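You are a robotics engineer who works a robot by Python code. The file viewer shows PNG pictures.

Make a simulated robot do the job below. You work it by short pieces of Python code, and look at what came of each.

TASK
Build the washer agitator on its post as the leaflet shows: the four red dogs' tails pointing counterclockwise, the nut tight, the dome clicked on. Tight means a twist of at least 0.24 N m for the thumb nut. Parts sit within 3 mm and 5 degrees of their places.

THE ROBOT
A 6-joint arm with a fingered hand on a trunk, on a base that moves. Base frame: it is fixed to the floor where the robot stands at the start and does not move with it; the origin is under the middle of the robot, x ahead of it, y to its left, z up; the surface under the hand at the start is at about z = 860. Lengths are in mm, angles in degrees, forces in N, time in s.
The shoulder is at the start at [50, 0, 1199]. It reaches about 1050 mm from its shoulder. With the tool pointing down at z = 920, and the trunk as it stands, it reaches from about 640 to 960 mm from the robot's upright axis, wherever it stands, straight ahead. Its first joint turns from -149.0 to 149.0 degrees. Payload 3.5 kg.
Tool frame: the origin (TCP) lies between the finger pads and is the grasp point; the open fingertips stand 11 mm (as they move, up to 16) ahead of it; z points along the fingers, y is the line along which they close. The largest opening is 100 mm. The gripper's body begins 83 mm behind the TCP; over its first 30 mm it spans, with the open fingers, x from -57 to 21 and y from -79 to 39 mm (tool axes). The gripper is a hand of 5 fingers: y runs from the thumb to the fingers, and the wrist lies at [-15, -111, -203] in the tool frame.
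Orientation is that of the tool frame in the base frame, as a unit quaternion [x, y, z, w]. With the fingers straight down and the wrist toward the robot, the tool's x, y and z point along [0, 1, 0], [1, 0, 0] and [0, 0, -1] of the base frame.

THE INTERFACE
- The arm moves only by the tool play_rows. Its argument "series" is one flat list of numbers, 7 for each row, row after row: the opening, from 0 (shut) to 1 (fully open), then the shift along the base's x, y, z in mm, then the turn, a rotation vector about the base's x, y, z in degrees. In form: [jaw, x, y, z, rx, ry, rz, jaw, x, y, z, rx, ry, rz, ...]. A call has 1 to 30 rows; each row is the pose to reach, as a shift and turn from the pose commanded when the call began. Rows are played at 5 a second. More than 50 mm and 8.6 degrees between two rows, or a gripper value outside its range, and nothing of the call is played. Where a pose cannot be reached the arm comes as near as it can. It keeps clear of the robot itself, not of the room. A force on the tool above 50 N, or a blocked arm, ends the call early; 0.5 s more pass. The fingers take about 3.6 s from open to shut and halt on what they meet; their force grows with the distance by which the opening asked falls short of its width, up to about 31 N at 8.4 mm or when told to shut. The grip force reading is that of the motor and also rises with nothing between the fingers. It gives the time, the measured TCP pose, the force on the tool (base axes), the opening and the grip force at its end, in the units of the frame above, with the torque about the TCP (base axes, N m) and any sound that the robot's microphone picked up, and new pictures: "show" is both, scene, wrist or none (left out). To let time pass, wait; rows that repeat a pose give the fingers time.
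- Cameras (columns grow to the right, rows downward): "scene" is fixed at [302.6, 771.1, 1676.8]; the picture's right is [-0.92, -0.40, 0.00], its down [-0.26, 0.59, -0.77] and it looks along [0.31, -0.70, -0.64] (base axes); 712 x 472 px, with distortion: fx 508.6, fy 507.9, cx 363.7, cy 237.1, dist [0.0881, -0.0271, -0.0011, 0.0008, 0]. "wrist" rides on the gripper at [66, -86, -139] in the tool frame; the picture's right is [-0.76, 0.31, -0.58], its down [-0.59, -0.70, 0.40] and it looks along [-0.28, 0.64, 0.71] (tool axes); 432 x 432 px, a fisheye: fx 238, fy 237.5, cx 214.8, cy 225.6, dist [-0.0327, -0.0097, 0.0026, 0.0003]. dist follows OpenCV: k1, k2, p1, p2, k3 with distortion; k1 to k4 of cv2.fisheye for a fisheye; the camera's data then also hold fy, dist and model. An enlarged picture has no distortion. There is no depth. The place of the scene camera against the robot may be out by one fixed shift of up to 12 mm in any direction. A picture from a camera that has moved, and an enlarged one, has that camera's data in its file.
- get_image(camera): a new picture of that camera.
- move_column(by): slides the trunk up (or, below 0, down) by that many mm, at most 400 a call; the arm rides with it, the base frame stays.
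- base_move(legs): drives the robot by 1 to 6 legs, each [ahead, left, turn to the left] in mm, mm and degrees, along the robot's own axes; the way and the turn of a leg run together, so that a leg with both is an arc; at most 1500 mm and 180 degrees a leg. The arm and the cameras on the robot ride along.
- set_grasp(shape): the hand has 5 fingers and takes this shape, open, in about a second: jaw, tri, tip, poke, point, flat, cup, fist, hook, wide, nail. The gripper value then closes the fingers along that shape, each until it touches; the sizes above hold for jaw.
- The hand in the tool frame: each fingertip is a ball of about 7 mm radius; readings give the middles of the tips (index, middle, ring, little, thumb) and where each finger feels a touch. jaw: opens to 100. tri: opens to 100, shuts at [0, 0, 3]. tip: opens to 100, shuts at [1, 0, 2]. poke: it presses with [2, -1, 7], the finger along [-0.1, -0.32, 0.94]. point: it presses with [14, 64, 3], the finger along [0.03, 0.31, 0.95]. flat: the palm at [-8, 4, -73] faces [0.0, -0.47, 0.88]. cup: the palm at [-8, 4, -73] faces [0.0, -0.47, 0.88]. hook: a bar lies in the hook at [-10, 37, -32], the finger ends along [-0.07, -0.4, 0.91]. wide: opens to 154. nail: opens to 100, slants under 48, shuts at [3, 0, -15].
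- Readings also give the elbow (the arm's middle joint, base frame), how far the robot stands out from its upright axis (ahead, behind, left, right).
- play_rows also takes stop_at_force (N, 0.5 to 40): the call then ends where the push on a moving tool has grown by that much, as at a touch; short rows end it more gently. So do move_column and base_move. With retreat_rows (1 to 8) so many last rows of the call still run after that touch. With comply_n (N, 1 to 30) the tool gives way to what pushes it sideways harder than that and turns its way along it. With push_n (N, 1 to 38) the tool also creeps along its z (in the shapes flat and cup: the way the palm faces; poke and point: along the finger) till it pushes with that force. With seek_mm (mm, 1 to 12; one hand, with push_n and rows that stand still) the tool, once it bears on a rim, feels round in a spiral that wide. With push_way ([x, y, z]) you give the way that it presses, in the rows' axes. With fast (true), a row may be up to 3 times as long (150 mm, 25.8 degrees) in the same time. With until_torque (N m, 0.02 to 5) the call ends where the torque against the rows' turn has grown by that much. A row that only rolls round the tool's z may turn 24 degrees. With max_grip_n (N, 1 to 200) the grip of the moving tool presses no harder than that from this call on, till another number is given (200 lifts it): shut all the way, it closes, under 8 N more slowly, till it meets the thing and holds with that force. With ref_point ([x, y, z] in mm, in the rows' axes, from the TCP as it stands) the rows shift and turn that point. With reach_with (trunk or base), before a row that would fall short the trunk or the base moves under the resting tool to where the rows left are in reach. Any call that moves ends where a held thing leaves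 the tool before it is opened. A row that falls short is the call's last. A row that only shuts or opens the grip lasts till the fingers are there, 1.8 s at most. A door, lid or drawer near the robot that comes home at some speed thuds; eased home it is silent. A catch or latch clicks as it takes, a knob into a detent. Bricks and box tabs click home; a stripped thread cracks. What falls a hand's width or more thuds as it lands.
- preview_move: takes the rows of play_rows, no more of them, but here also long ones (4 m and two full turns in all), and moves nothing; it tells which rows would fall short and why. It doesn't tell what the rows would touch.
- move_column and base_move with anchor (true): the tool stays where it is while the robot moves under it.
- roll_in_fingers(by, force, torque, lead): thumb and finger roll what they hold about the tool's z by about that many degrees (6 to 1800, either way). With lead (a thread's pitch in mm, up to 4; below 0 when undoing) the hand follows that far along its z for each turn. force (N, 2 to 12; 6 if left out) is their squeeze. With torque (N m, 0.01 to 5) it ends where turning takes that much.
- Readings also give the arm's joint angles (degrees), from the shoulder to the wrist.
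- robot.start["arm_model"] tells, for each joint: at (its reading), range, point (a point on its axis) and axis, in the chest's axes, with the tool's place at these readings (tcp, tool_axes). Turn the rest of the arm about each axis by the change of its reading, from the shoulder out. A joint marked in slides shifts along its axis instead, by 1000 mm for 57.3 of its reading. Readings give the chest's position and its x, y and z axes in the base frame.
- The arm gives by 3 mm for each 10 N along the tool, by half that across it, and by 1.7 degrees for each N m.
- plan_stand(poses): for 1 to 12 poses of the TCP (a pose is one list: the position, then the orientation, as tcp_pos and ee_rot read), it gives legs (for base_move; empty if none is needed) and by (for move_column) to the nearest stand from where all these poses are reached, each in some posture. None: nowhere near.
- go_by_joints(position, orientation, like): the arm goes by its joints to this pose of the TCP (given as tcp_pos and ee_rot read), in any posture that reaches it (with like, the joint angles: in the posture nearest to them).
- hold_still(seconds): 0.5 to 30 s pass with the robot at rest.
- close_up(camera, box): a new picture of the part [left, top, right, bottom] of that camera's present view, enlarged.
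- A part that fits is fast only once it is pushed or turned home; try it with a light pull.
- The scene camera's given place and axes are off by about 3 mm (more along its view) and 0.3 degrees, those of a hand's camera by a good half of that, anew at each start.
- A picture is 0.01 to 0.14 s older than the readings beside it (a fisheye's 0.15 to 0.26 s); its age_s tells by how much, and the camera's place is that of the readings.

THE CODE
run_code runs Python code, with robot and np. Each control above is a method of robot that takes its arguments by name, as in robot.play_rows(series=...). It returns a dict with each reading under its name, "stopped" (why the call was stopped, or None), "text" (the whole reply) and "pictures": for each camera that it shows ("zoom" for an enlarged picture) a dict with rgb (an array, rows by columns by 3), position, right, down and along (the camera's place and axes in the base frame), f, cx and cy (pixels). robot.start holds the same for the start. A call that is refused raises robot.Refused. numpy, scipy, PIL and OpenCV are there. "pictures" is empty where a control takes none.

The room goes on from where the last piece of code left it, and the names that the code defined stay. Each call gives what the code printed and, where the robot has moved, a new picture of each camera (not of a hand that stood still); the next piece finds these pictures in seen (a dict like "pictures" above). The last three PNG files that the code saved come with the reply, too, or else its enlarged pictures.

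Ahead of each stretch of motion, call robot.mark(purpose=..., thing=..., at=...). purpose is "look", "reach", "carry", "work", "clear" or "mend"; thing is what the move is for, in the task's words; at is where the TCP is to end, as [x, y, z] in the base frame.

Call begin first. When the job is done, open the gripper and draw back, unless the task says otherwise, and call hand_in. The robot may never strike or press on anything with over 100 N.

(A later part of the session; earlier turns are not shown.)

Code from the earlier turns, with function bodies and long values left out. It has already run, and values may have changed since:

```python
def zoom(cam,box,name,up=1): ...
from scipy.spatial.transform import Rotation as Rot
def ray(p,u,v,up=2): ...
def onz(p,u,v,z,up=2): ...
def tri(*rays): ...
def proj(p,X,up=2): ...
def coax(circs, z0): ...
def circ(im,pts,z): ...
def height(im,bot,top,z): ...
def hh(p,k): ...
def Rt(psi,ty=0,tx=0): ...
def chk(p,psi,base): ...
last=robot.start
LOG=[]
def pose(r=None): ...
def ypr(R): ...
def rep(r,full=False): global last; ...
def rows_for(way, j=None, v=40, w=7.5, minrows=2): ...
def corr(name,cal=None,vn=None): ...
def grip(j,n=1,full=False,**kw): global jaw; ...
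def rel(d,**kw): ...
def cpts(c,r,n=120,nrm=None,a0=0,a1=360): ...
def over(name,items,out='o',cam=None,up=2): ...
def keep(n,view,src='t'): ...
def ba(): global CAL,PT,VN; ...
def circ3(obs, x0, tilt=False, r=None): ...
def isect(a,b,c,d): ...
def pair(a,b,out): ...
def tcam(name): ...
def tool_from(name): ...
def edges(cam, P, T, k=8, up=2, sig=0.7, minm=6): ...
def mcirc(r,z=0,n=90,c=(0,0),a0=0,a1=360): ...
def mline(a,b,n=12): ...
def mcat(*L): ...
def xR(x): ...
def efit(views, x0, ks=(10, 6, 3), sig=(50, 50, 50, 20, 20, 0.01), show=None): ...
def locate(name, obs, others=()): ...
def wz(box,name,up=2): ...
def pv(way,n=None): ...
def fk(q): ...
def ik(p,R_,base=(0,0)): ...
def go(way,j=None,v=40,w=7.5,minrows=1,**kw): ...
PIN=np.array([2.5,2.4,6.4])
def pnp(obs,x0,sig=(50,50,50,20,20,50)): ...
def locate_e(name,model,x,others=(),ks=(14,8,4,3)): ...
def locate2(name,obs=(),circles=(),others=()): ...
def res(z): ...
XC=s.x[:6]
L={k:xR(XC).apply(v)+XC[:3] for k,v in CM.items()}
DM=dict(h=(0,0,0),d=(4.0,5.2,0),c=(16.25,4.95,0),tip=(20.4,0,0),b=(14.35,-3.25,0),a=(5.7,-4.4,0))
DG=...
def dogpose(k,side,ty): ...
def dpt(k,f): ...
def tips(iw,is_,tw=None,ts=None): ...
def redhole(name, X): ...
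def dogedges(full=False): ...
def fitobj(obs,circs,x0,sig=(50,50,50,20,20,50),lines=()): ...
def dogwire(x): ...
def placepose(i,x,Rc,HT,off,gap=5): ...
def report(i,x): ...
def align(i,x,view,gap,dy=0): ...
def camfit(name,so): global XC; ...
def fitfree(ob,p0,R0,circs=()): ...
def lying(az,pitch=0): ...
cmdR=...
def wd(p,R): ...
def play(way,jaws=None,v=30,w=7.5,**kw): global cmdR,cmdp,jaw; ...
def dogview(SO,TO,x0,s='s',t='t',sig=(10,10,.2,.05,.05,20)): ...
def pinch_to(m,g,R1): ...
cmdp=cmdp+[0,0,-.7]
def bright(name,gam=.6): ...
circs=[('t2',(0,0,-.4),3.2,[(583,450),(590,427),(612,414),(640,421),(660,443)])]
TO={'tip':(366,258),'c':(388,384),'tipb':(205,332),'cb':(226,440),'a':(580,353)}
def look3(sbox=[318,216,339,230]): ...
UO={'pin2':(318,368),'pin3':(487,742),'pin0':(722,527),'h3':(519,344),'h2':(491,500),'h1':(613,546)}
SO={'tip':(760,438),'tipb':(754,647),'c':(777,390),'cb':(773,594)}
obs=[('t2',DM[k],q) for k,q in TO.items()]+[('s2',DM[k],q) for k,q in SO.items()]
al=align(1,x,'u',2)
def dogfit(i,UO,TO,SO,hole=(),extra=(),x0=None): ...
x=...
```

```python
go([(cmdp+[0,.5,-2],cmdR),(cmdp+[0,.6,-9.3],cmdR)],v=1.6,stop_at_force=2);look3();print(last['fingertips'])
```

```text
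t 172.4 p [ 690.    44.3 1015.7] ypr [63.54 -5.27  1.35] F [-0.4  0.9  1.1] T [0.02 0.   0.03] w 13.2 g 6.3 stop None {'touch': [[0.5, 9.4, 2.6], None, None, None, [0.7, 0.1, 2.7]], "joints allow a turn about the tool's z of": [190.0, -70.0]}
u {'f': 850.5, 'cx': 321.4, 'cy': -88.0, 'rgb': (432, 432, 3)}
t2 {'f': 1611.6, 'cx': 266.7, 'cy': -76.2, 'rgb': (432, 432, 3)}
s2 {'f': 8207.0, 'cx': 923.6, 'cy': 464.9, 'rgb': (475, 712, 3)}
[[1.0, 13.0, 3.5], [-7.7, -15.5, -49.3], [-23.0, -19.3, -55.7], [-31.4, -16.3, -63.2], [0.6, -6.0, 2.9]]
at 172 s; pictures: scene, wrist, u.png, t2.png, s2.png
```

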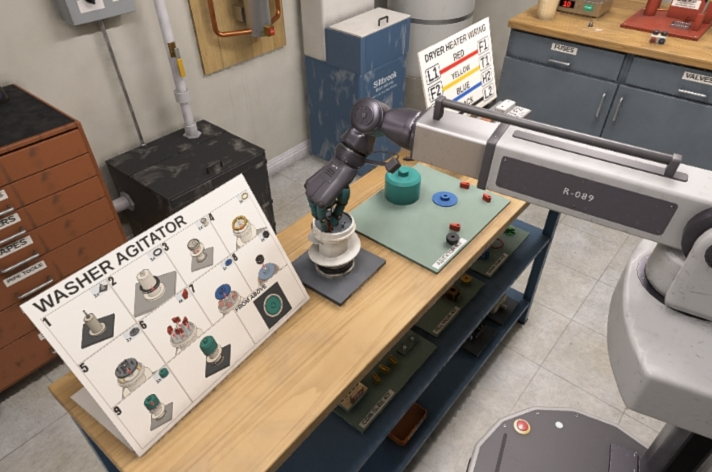

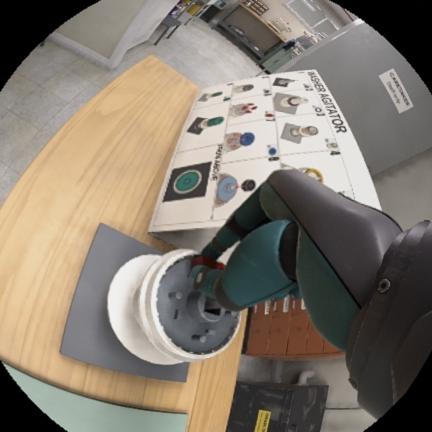

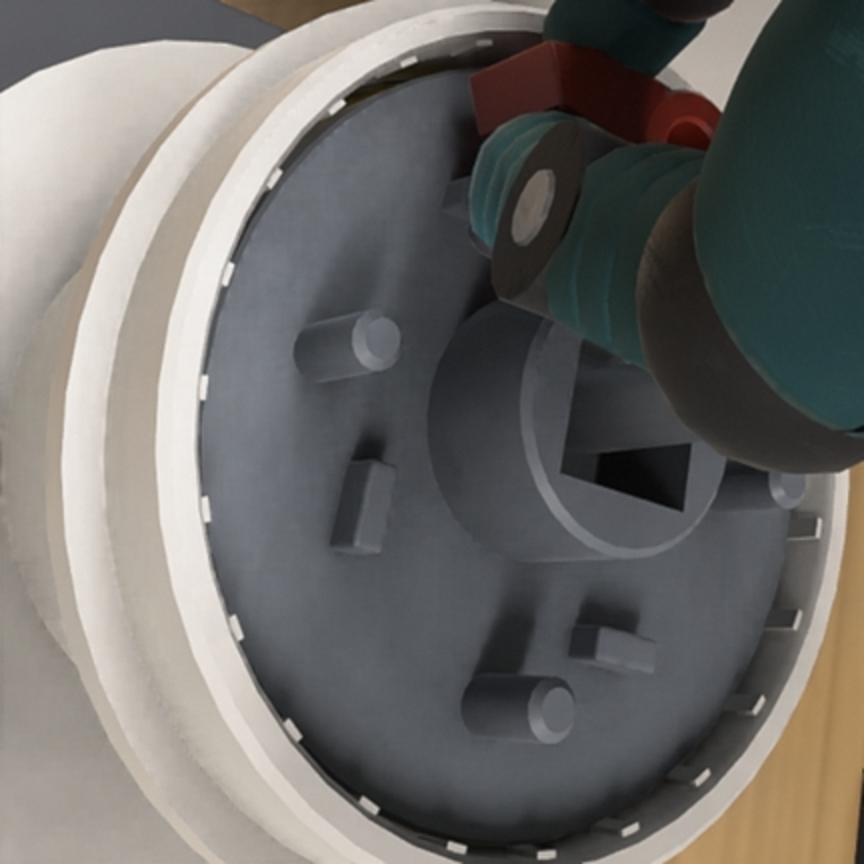

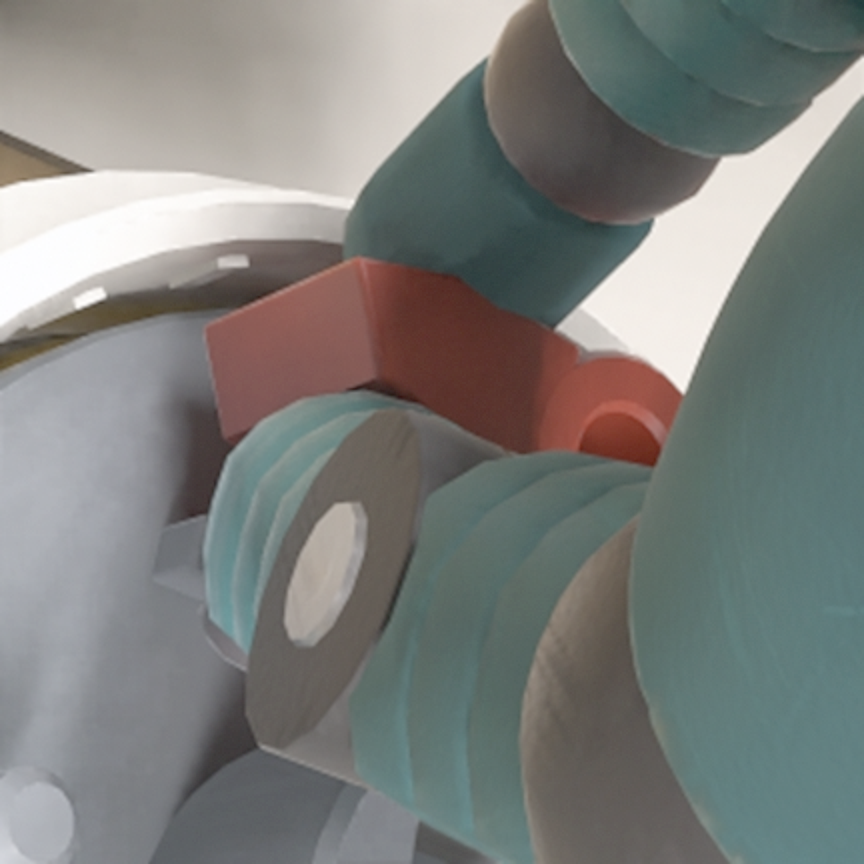

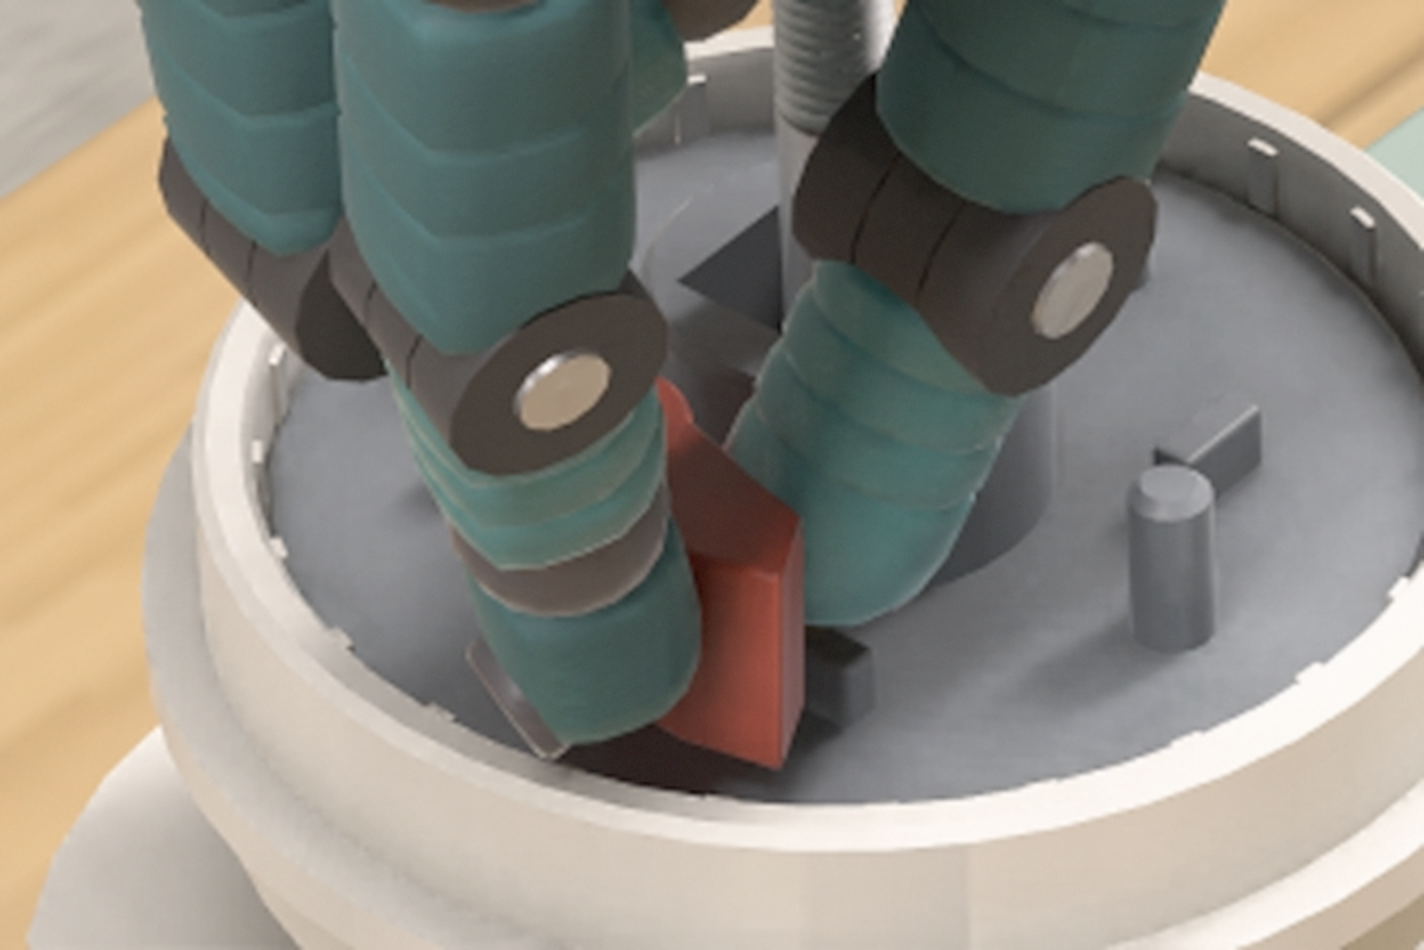

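```python
robot.mark(purpose='clear',thing='red dog',at=(cmdp+[0,0,50]).tolist())
grip(.26,2);look3([318,218,339,232])
```

```text
t 174.1 p [ 690.    43.1 1014.4] ypr [63.42 -5.3   1.45] F [-2.5  0.3  0.5] T [ 0.   -0.01 -0.03] w 35.4 g 0.1 stop None {'mean force': [-0.58, 1.15, 0.11], 'touch': [None, None, None, None, [-4.6, -25.7, 3.1]], "joints allow a turn about the tool's z of": [190.0, -70.0]}
tips [[1.3, 23.1, 4.0], [-9.3, -12.7, -33.6], [-24.2, -17.4, -40.9], [-33.3, -16.2, -51.0], [0.2, -29.1, 2.6]]
u {'f': 850.5, 'cx': 321.4, 'cy': -88.0, 'rgb': (432, 432, 3)}
t2 {'f': 1611.6, 'cx': 266.7, 'cy': -76.2, 'rgb': (432, 432, 3)}
s2 {'f': 8207.0, 'cx': 923.6, 'cy': 432.2, 'rgb': (475, 712, 3)}
at 174 s; pictures: scene, wrist, u.png, t2.png, s2.png
```

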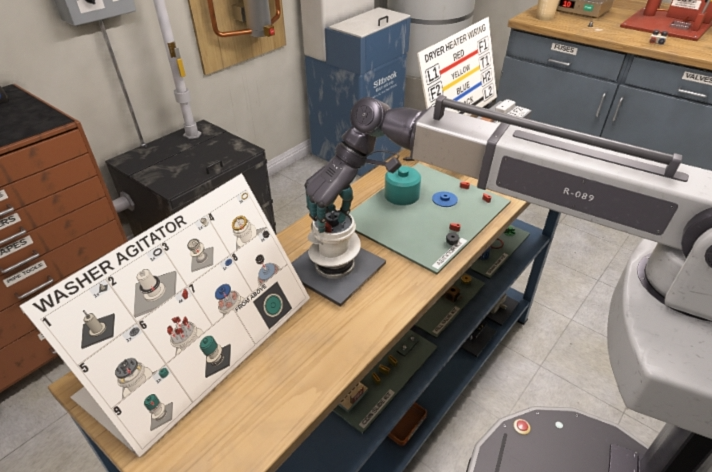

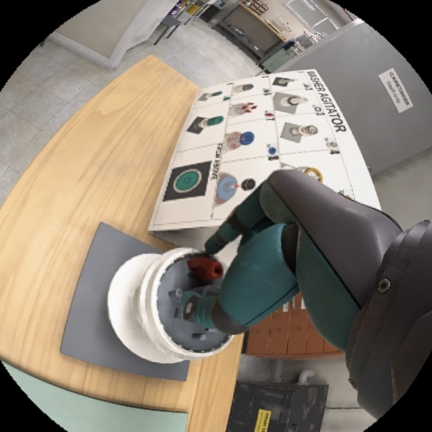

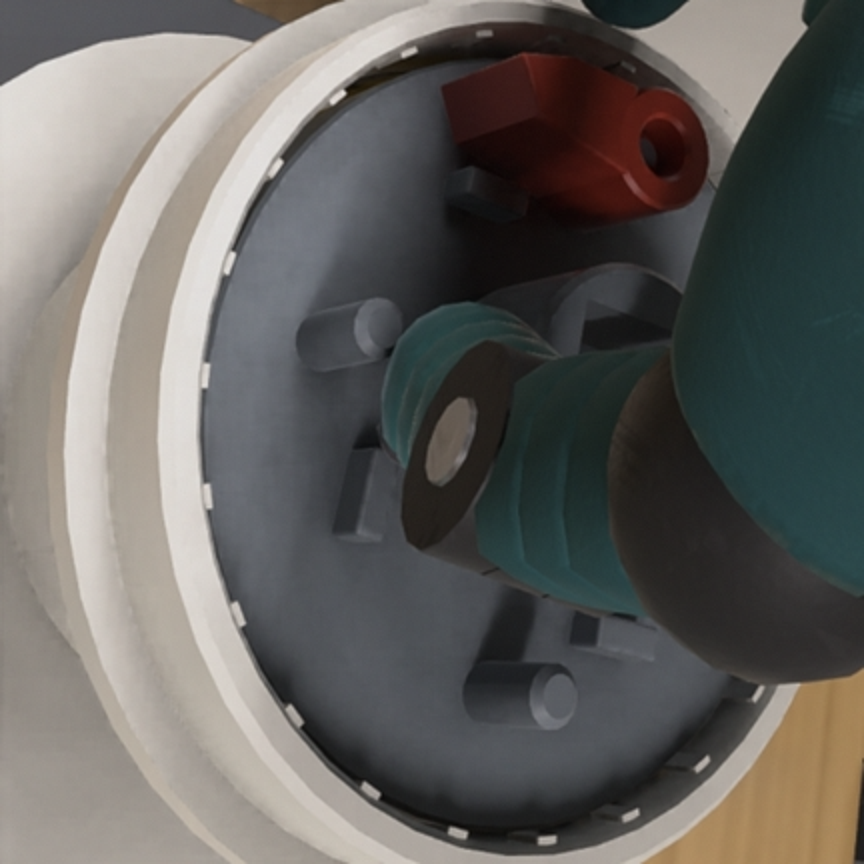

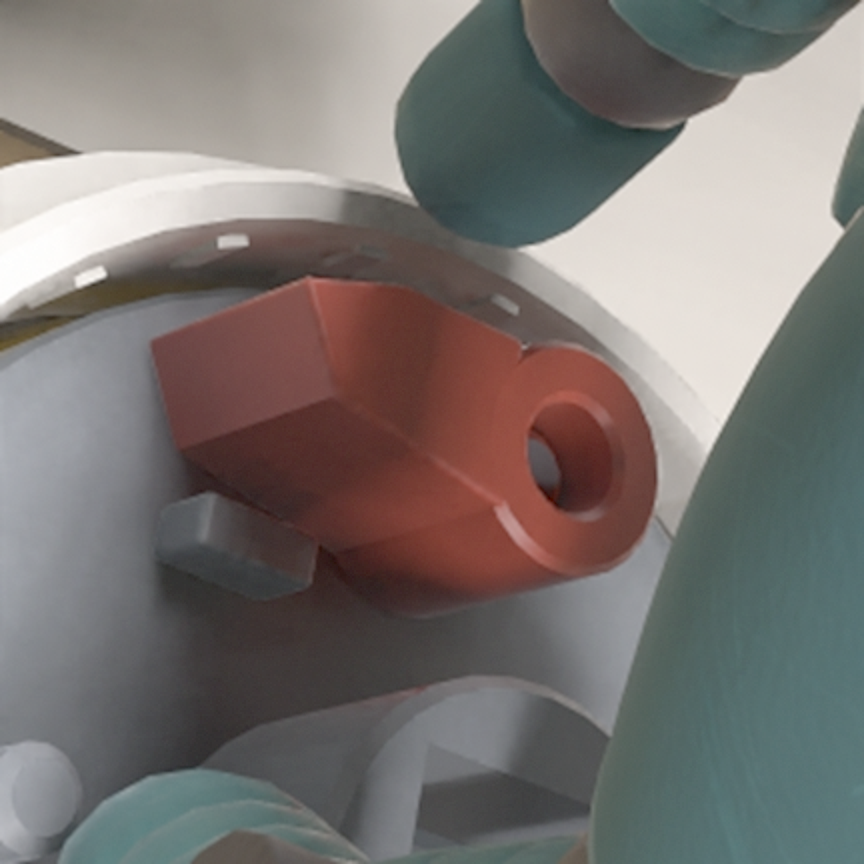

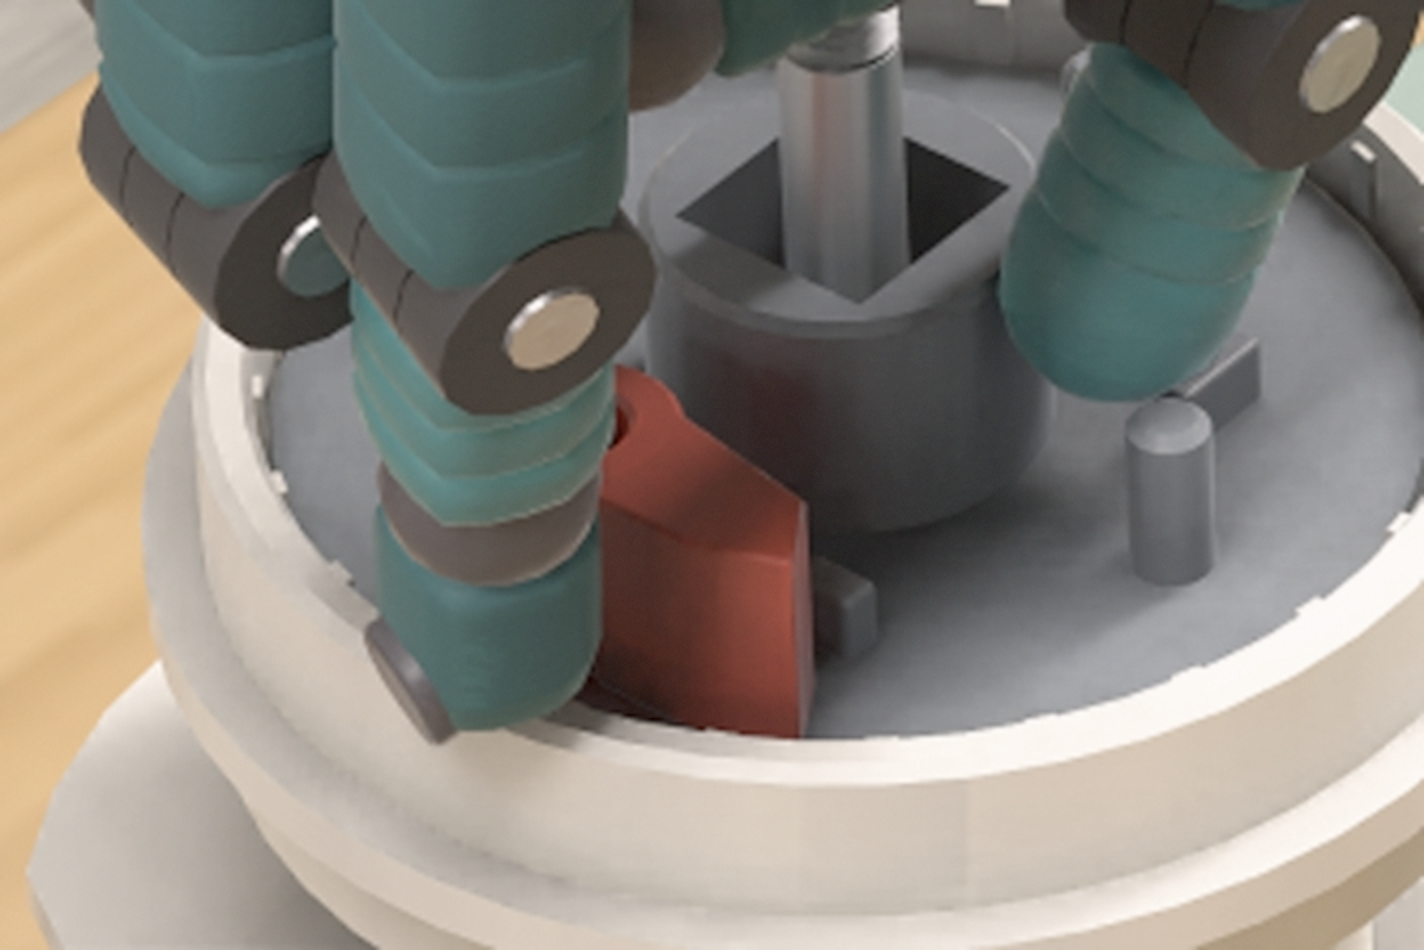

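```python
camfit('s2',{'h0':(676,215),'h2':(1010,187),'h3':(861,303),'pin2':(1169,416)})
x=dogfit(1,{'pin2':(384,325),'pin3':(561,695),'h3':(587,300)},
 {'tip':(311,277),'c':(334,398),'tipb':(151,342),'cb':(180,450),'a':(523,347),'d':(498,504),'h':(573,458)},{'tip':(792,560),'c':(806,502),'d':(686,417)})
for l in LOG:
    if 95<l['t']<125 and l['tcp_pos'][2]>1000: print(l['t'],l['tcp_pos'],l['width'],l['grasp_force'],l['fingertips'][0],l['fingertips'][4],l.get('touch'))
```

```text
pnp [ 698.89   20.37 1013.47   -0.08   -0.16  -12.35] rms 0.95
view [ 1.08 -1.14  1.05 -0.04 -0.13  0.1 ] [-0.45  2.6  -0.58 -0.33  1.24 -2.31]
fit [ 704.72   46.42 1012.21    0.57   -0.23  158.2 ] sd [0.05 0.05 0.08 0.28 0.28 0.24] 
res [-2.66  2.26  2.33 -2.25 -1.44 -2.43 -5.24 -0.47  1.1  -1.7   1.8   3.23  4.71  1.82 -0.14  4.17  2.65 -0.74 -2.91 -1.96]
hole bottom - pin [  0.12  -0.07 -11.93] top [ 0.06 -0.23  4.07] yaw err 4.2508600254518
OFF [ 3.44 -1.63  1.46]
96.1 [695.3, 16.9, 1013.2] 36.5 0.1 [0.3, 26.5, 4.0] [0.3, -26.6, 3.3] None
97.5 [691.0, 5.4, 1066.3] 36.3 0.0 [0.3, 26.5, 4.0] [0.3, -26.6, 3.3] None
111.8 [690.4, 45.7, 1028.7] 3.1 5.7 [1.2, 11.6, 2.6] [2.5, -7.7, 2.8] [[1.1, 7.8, 3.5], None, None, None, [1.1, -1.1, 3.4]]
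112.9 [690.3, 45.2, 1027.4] 3.1 6.5 [1.2, 11.6, 2.6] [2.5, -7.7, 2.8] [[1.3, 8.3, 3.0], None, None, None, [0.9, -1.4, 2.2]]
115.2 [689.7, 43.3, 1016.0] 13.1 6.2 [1.1, 12.9, 3.1] [0.8, -6.4, 3.6] [[1.2, 7.4, 2.7], None, None, None, [-0.3, 0.5, 3.0]]
116.7 [690.9, 44.9, 1012.6] 13.1 5.9 [1.1, 12.9, 3.1] [0.8, -6.4, 3.6] [[1.2, 9.1, 3.5], None, None, None, [0.0, 0.6, 3.6]]
117.8 [690.7, 45.1, 1012.6] 17.4 0.1 [1.0, 15.0, 2.6] [1.3, -8.1, 3.2] [None, None, None, None, [-4.9, -15.3, -0.4]]
119.5 [682.4, 46.0, 1064.3] 9.1 0.1 [1.3, 12.9, 3.2] [0.4, -9.2, 3.6] [[0.0, 7.6, 3.2], None, None, None, [1.7, -1.2, 3.5]]
120.5 [682.5, 46.1, 1064.1] 16.7 0.0 [-0.1, 21.1, 4.0] [0.9, -7.9, 2.8] None
122.2 [691.2, 44.7, 1030.7] 12.8 0.1 [1.7, 14.2, 3.4] [1.4, -9.4, 4.4] None
at 174 s; pictures: none, as the robot has not moved
```

```python
cc=corr('c')
for i,P in {1:[(610,722),(638,702),(727,745),(700,768)],0:[(296,516),(374,461),(405,476),(327,533)],2:[(1006,547),(1084,489),(1114,503)]}.items():
    Q=np.array([onz(cc,*q,1001.3) for q in P])-XC[:3]
    Q=Rot.from_euler('z',-(-12.76+90*i),degrees=True).apply(Q)
    D=Rot.from_euler('z',-76.3,degrees=True).apply(Q-[26.9,0,0])
    print(i,Q[:,:2].round(1).tolist(),'in dog frame',D[:,:2].round(1).tolist())
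zoom('scene',[155,305,215,355],'l6',2);zoom('scene',[200,275,260,320],'l7',2);
```

```text
1 [[20.8, 9.3], [18.1, 9.4], [18.1, 16.8], [21.0, 16.9]] in dog frame [[7.6, 8.1], [7.1, 10.7], [14.3, 12.5], [15.0, 9.8]]
0 [[20.9, 16.6], [20.6, 9.1], [18.0, 9.1], [18.1, 16.8]] in dog frame [[14.7, 9.7], [7.3, 8.2], [6.7, 10.8], [14.2, 12.5]]
2 [[18.4, 8.8], [18.7, 16.7], [21.2, 16.7]] in dog frame [[6.6, 10.4], [14.3, 12.0], [14.9, 9.5]]
l6 {'f': 4858.5, 'cx': 2041.9, 'cy': -641.9, 'rgb': (475, 712, 3)}
l7 {'f': 5374.5, 'cx': 1758.9, 'cy': -398.4, 'rgb': (475, 712, 3)}
at 174 s; pictures: l6.png, l7.png
```

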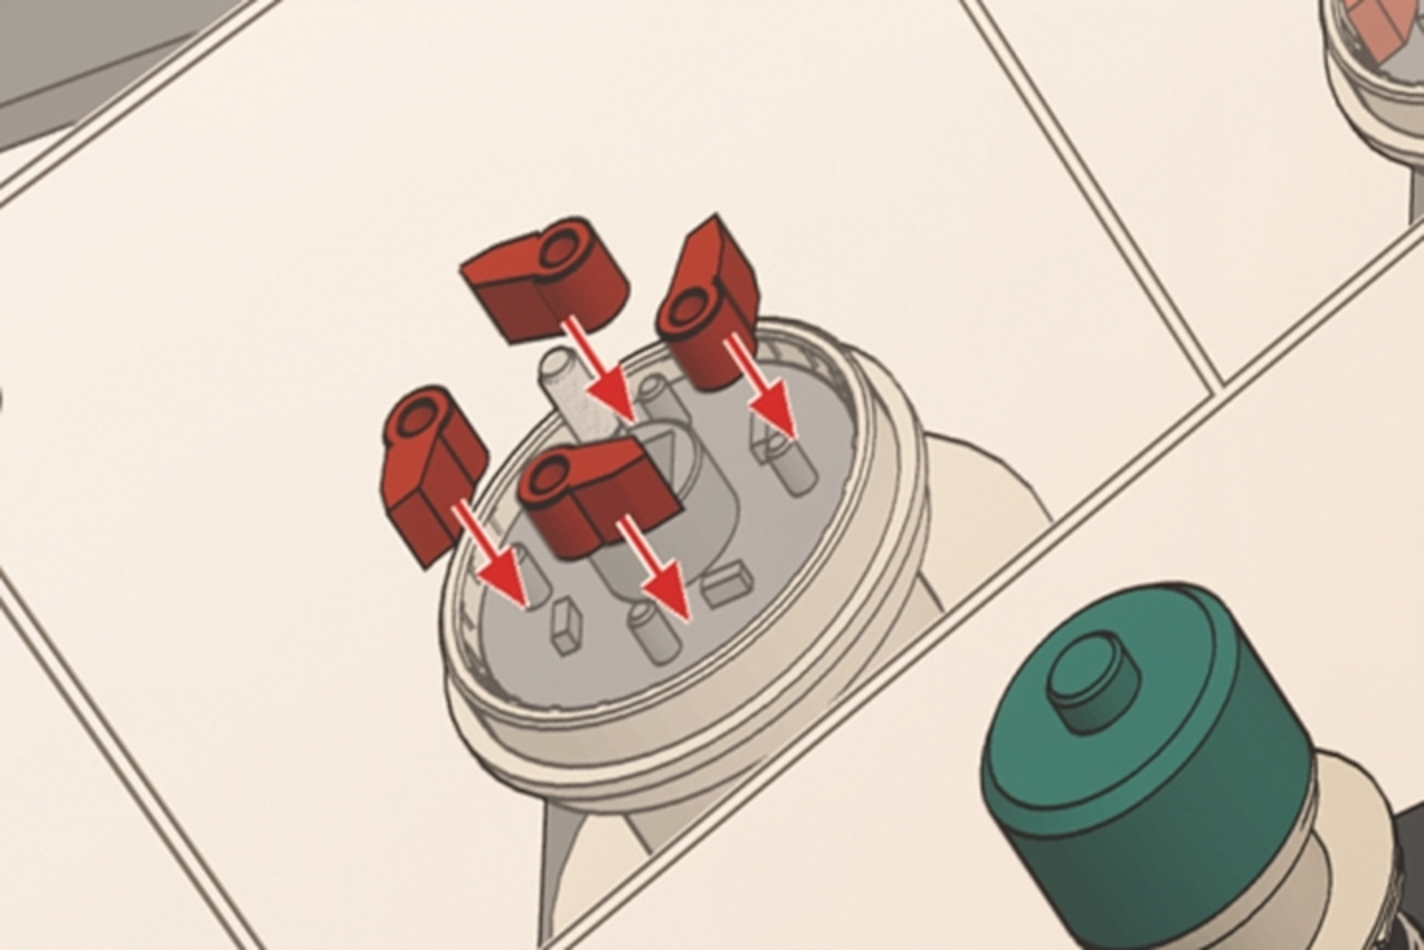

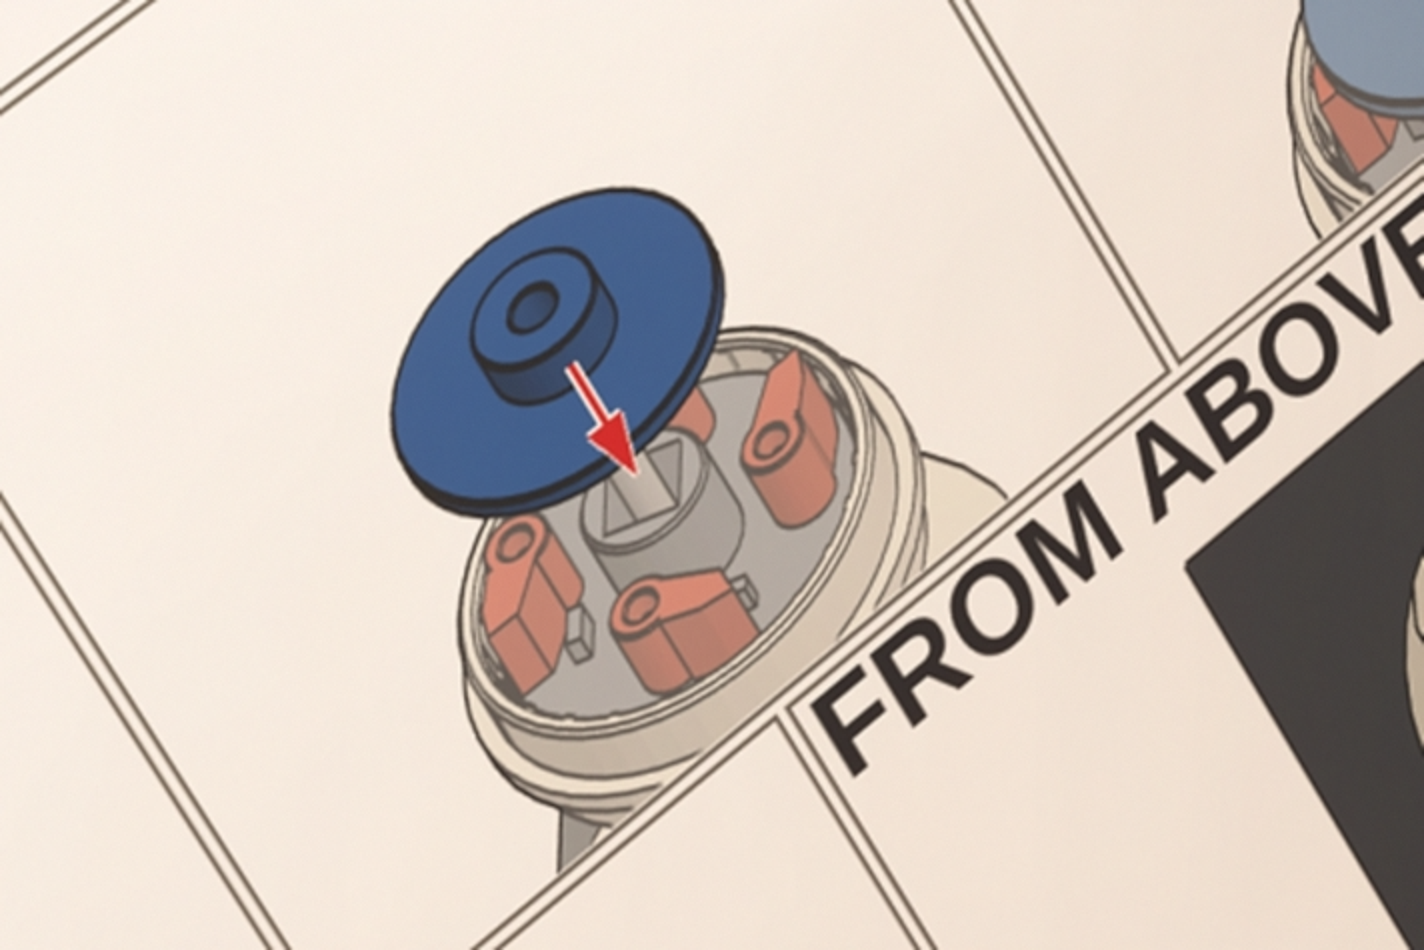

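```python
def dogpose(k,side,ty,xp=11.8):
    d=DG[k];R_=Rt(d[3]+3.2+90*side,ty);g=d[:3]+Rot.from_euler('z',d[3],degrees=True).apply([xp,.67,-4.2])
    return g,R_
g,R1=dogpose('C',1,4);t=g-np.array([2.5,-3,2])-R1.apply(PIN+[0,1.5,.8]);print(t,ypr(R1))
dx=cmdR.apply([2.5,0,0])*[1,1,0]
robot.mark(purpose='reach',thing='red dog',at=t.tolist())
way=[(cmdp+dx+[0,0,15],cmdR),(cmdp+2*dx+[0,0,52],cmdR),([620,-60,1050],cmdR),(t+[10,20,60],R1),(t+[0,0,20],R1)]
play(way,v=28)
rep(robot.hold_still(seconds=.5))
zoom('scene',[462,178,507,208],'s',2);wz([155,235,245,325],'t');zoom('scene',[312,208,354,236],'c',2);print(last['fingertips'])
```

```text
[ 448.91 -380.49  884.81] [64.  4.  0.]
t 179.9 p [ 449.2 -380.7  903.2] ypr [64.1   3.98  0.09] F [-0.5 -0.8 -0.9] T [-0.02  0.04  0.  ] w 25.4 g 0.1 stop None {"joints allow a turn about the tool's z of": [80.0, -30.0]}
t 180.4 p [ 449.2 -380.7  903.2] ypr [64.1   3.98  0.09] F [ 0.3  0.8 -0.1] T [-0.01 -0.02 -0.02] w 25.4 g 0.1 stop None {'mean force': [0.07, -0.19, -0.44]}
s {'f': 8054.6, 'cx': -1544.0, 'cy': 931.6, 'rgb': (475, 712, 3)}
t {'f': 1027.5, 'cx': 287.4, 'cy': -40.8, 'rgb': (432, 432, 3)}
c {'f': 8207.0, 'cx': 851.1, 'cy': 481.0, 'rgb': (475, 712, 3)}
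[[0.1, 20.5, 3.6], [-8.9, -11.7, -31.8], [-24.2, -15.7, -40.1], [-33.0, -16.2, -48.8], [-0.3, -21.2, 2.2]]
at 180 s; pictures: scene, wrist, s.png, t.png, c.png
```

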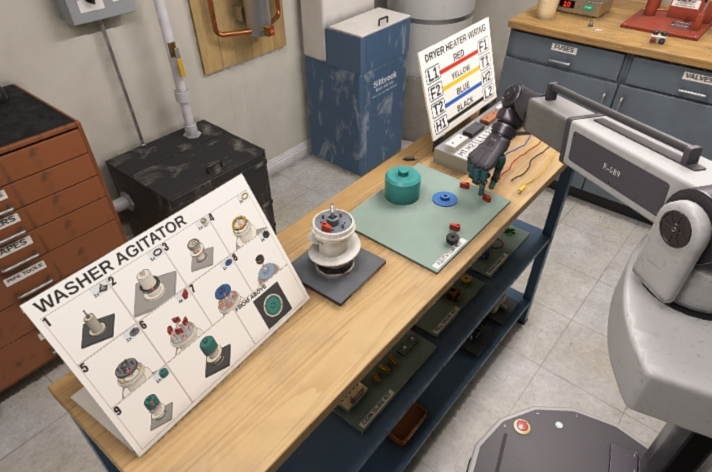

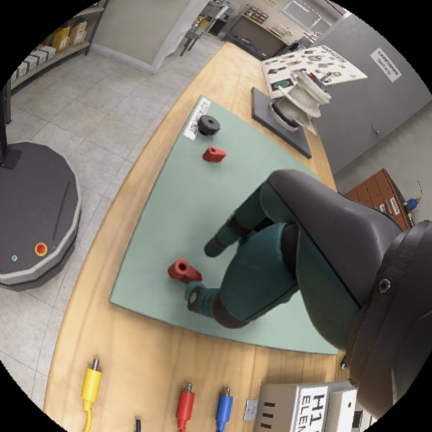

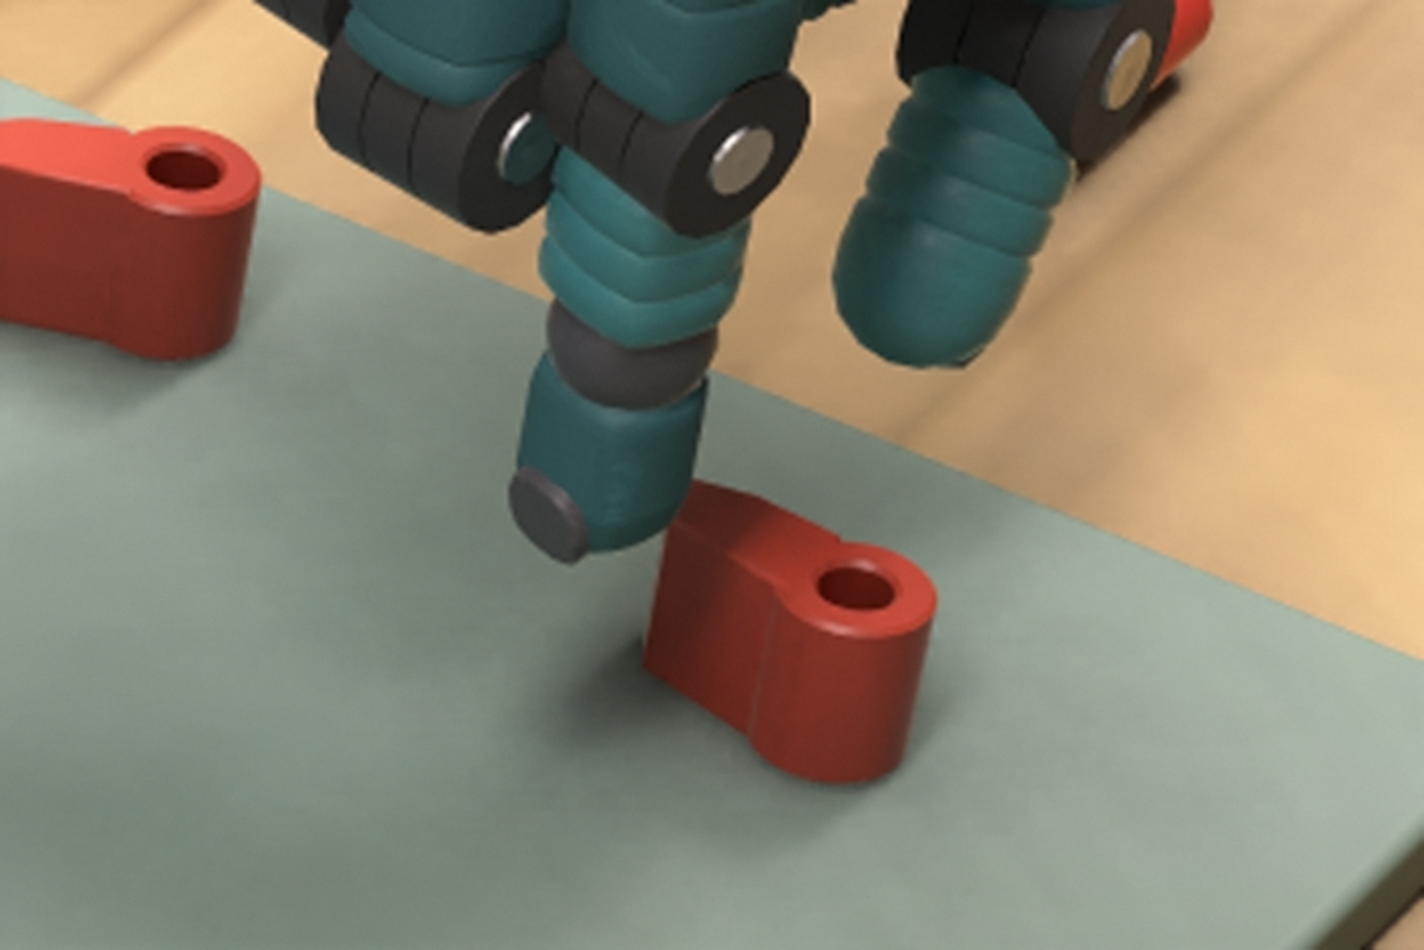

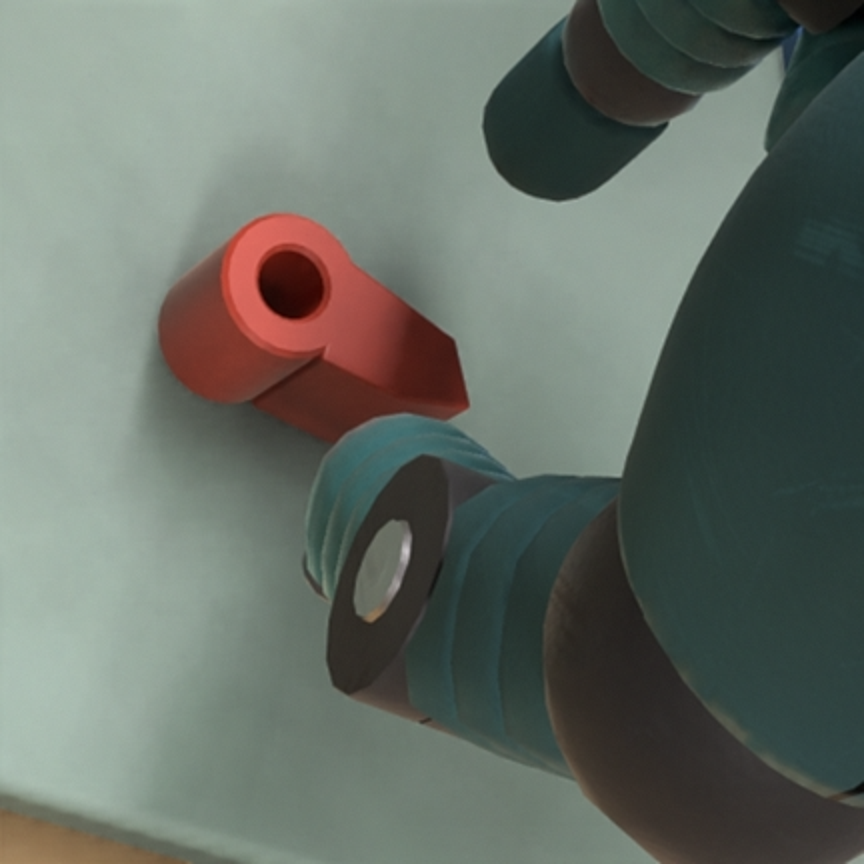

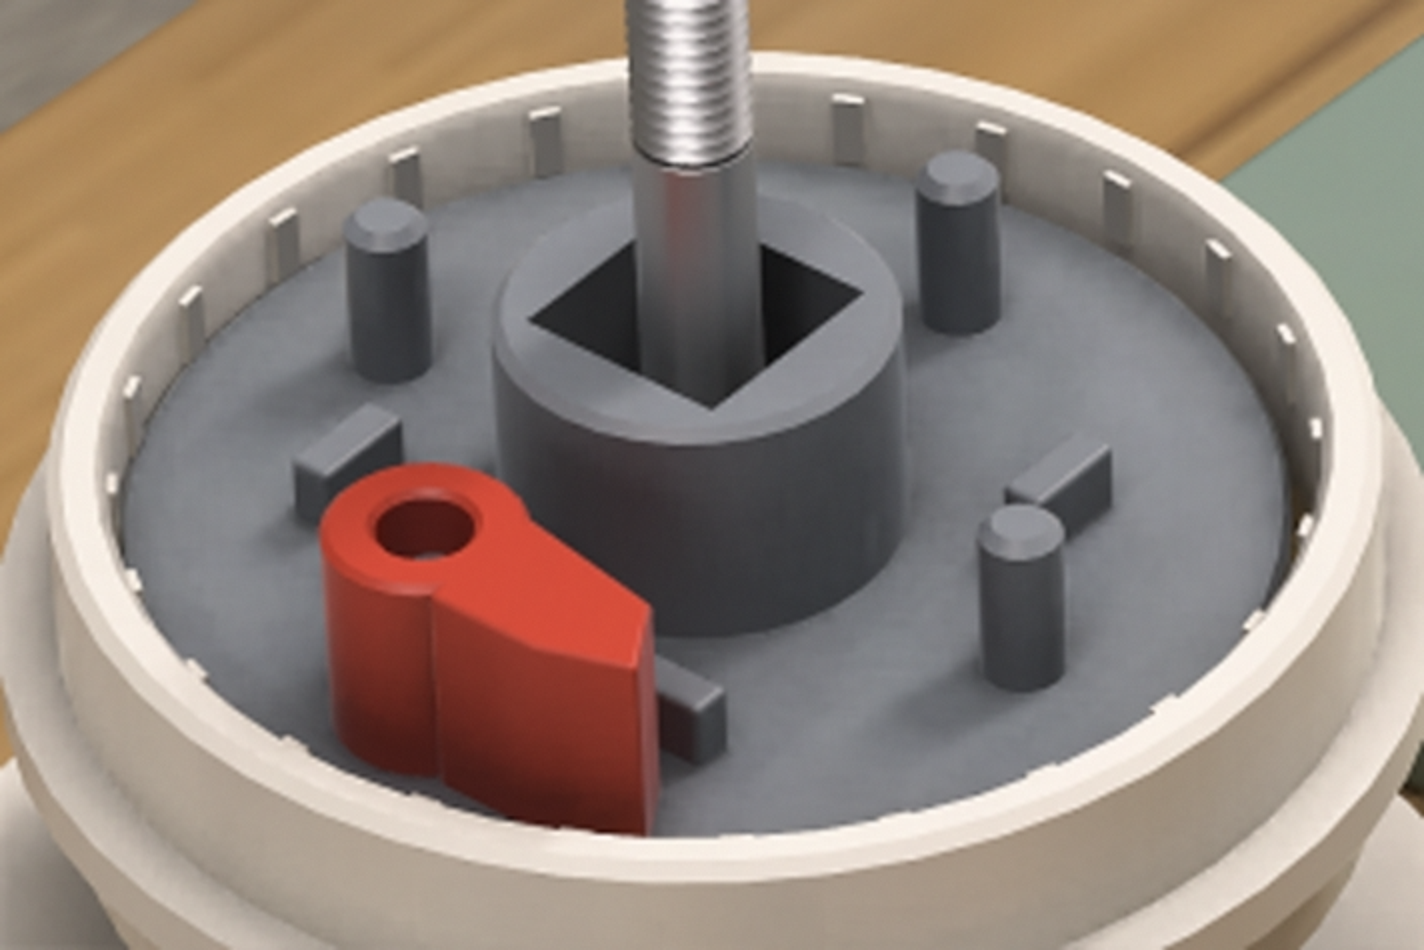

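```python
camfit('c',{'h0':(527,320),'h2':(864,292),'h3':(711,410),'pin0':(386,216),'pin2':(1020,522),'pin3':(957,168)})
def dogtop(i,img,pts):
    cc=corr(img);o={}
    for k,q in pts.items():
        P=Rot.from_euler('z',-(XC[5]+90*i),degrees=True).apply(onz(cc,*q,1012.05)-XC[:3])[:2];o[k]=P
    print({k:v.round(2).tolist() for k,v in o.items()})
    for k in o:
        if k!='h': d=o[k]-o['h'];print(k,round(np.degrees(np.arctan2(d[1],d[0])-np.arctan2(DM[k][1],DM[k][0]))-76.3,1),round(np.linalg.norm(d),2))
dogtop(1,'c',{'h':(424,523),'tip':(635,668),'c':(649,606),'d':(529,520),'a':(437,598),'b':(530,648)})
x=dogview({'h':(855,585),'c':(671,518),'cb':(643,666),'d':(778,586),'a':(838,540),'b':(762,497)},{'h':(293,282),'tip':(470,405),'c':(454,339),'d':(356,265),'a':(325,350)},np.r_[DG['C'][:3],0,0,DG['C'][3]])
DG['C']=np.r_[x[:2],884,x[5]]
m=tips((554,131),(605,462),(388,500),(928,278))
g,R1=dogpose('C',1,4);print(g,ypr(R1));print('mid in dog',xR(x).inv().apply(m-x[:3]))
```

```text
pnp [ 698.68   21.1  1013.47   -0.19   -0.09  -12.97] rms 1.08
{'h': [26.71, -0.52], 'tip': [29.92, 19.77], 'c': [24.54, 16.45], 'd': [22.4, 4.66], 'a': [32.09, 5.13], 'b': [32.4, 13.14]}
tip 4.7 20.54
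c 3.8 17.11
d 1.0 6.74
a 7.8 7.8
b 3.4 14.8
x [ 439.61 -373.21  883.94   -0.     -0.    -30.76] view [ 1.09 -0.58  2.    0.05 -0.13 -0.11] 
res [ 1.15  2.41  0.92 -2.1   0.34  2.31 -0.95  1.34  5.25 -0.45 -6.59 -3.34  2.99 -2.72 -1.18  1.87  2.76 -0.07 -1.6  -2.98 -2.5   3.79]
OFF [ 1.82 -2.52  1.63] [63.81  4.09  0.09]
I [ 459.9  -361.15  898.46] [ 0.25 -0.06  0.14] [ 0.85 23.68  8.02]
T [ 441.   -396.83  899.64] [ 0.6  -0.11  0.28] [  2.14 -16.68   6.99]
mid [ 450.45 -378.99  899.05] by PIN [ 449.14 -379.57  900.22]
[ 450.1  -378.67  879.8 ] [62.44  4.    0.  ]
mid in dog [12.27  0.57 15.11]
at 180 s; pictures: none, as the robot has not moved
```

```python
t=pinch_to(m,g+[0,0,.2],R1)-R1.apply([0,2,0]);print(t)
robot.mark(purpose='reach',thing='red dog',at=t.tolist())
go((t,R1),v=10)
grip(0,2,max_grip_n=6)
zoom('scene',[466,182,508,210],'s',2);wz([165,235,245,315],'t');bright('t',.7)
```

```text
[ 447.52 -381.95  885.76]
t 181.6 p [ 449.5 -382.3  884.3] ypr [62.56  4.2  -0.27] F [ 0.4  0.2 -0.9] T [-0.02  0.    0.02] w 25.4 g 0.0 stop None {"joints allow a turn about the tool's z of": [80.0, -40.0]}
t 184.5 p [ 449.6 -382.2  884.7] ypr [62.56  4.2  -0.27] F [-0.2  0.2  0.7] T [ 0.02 -0.01  0.01] w 4.8 g 6.1 stop None {'mean force': [0.12, -0.1, 0.15], 'touch': [[0.9, 8.5, 2.8], None, None, None, [2.1, 0.7, 2.8]], "joints allow a turn about the tool's z of": [80.0, -40.0]}
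tips [[1.4, 14.0, 3.6], [-8.8, -9.5, -35.7], [-23.1, -19.2, -47.9], [-32.0, -18.5, -55.9], [1.0, -5.2, 2.2]]
s {'f': 8207.0, 'cx': -1620.4, 'cy': 896.6, 'rgb': (475, 712, 3)}
t {'f': 1183.1, 'cx': 268.9, 'cy': -46.9, 'rgb': (432, 432, 3)}
at 185 s; pictures: scene, wrist, s.png, t.png
```

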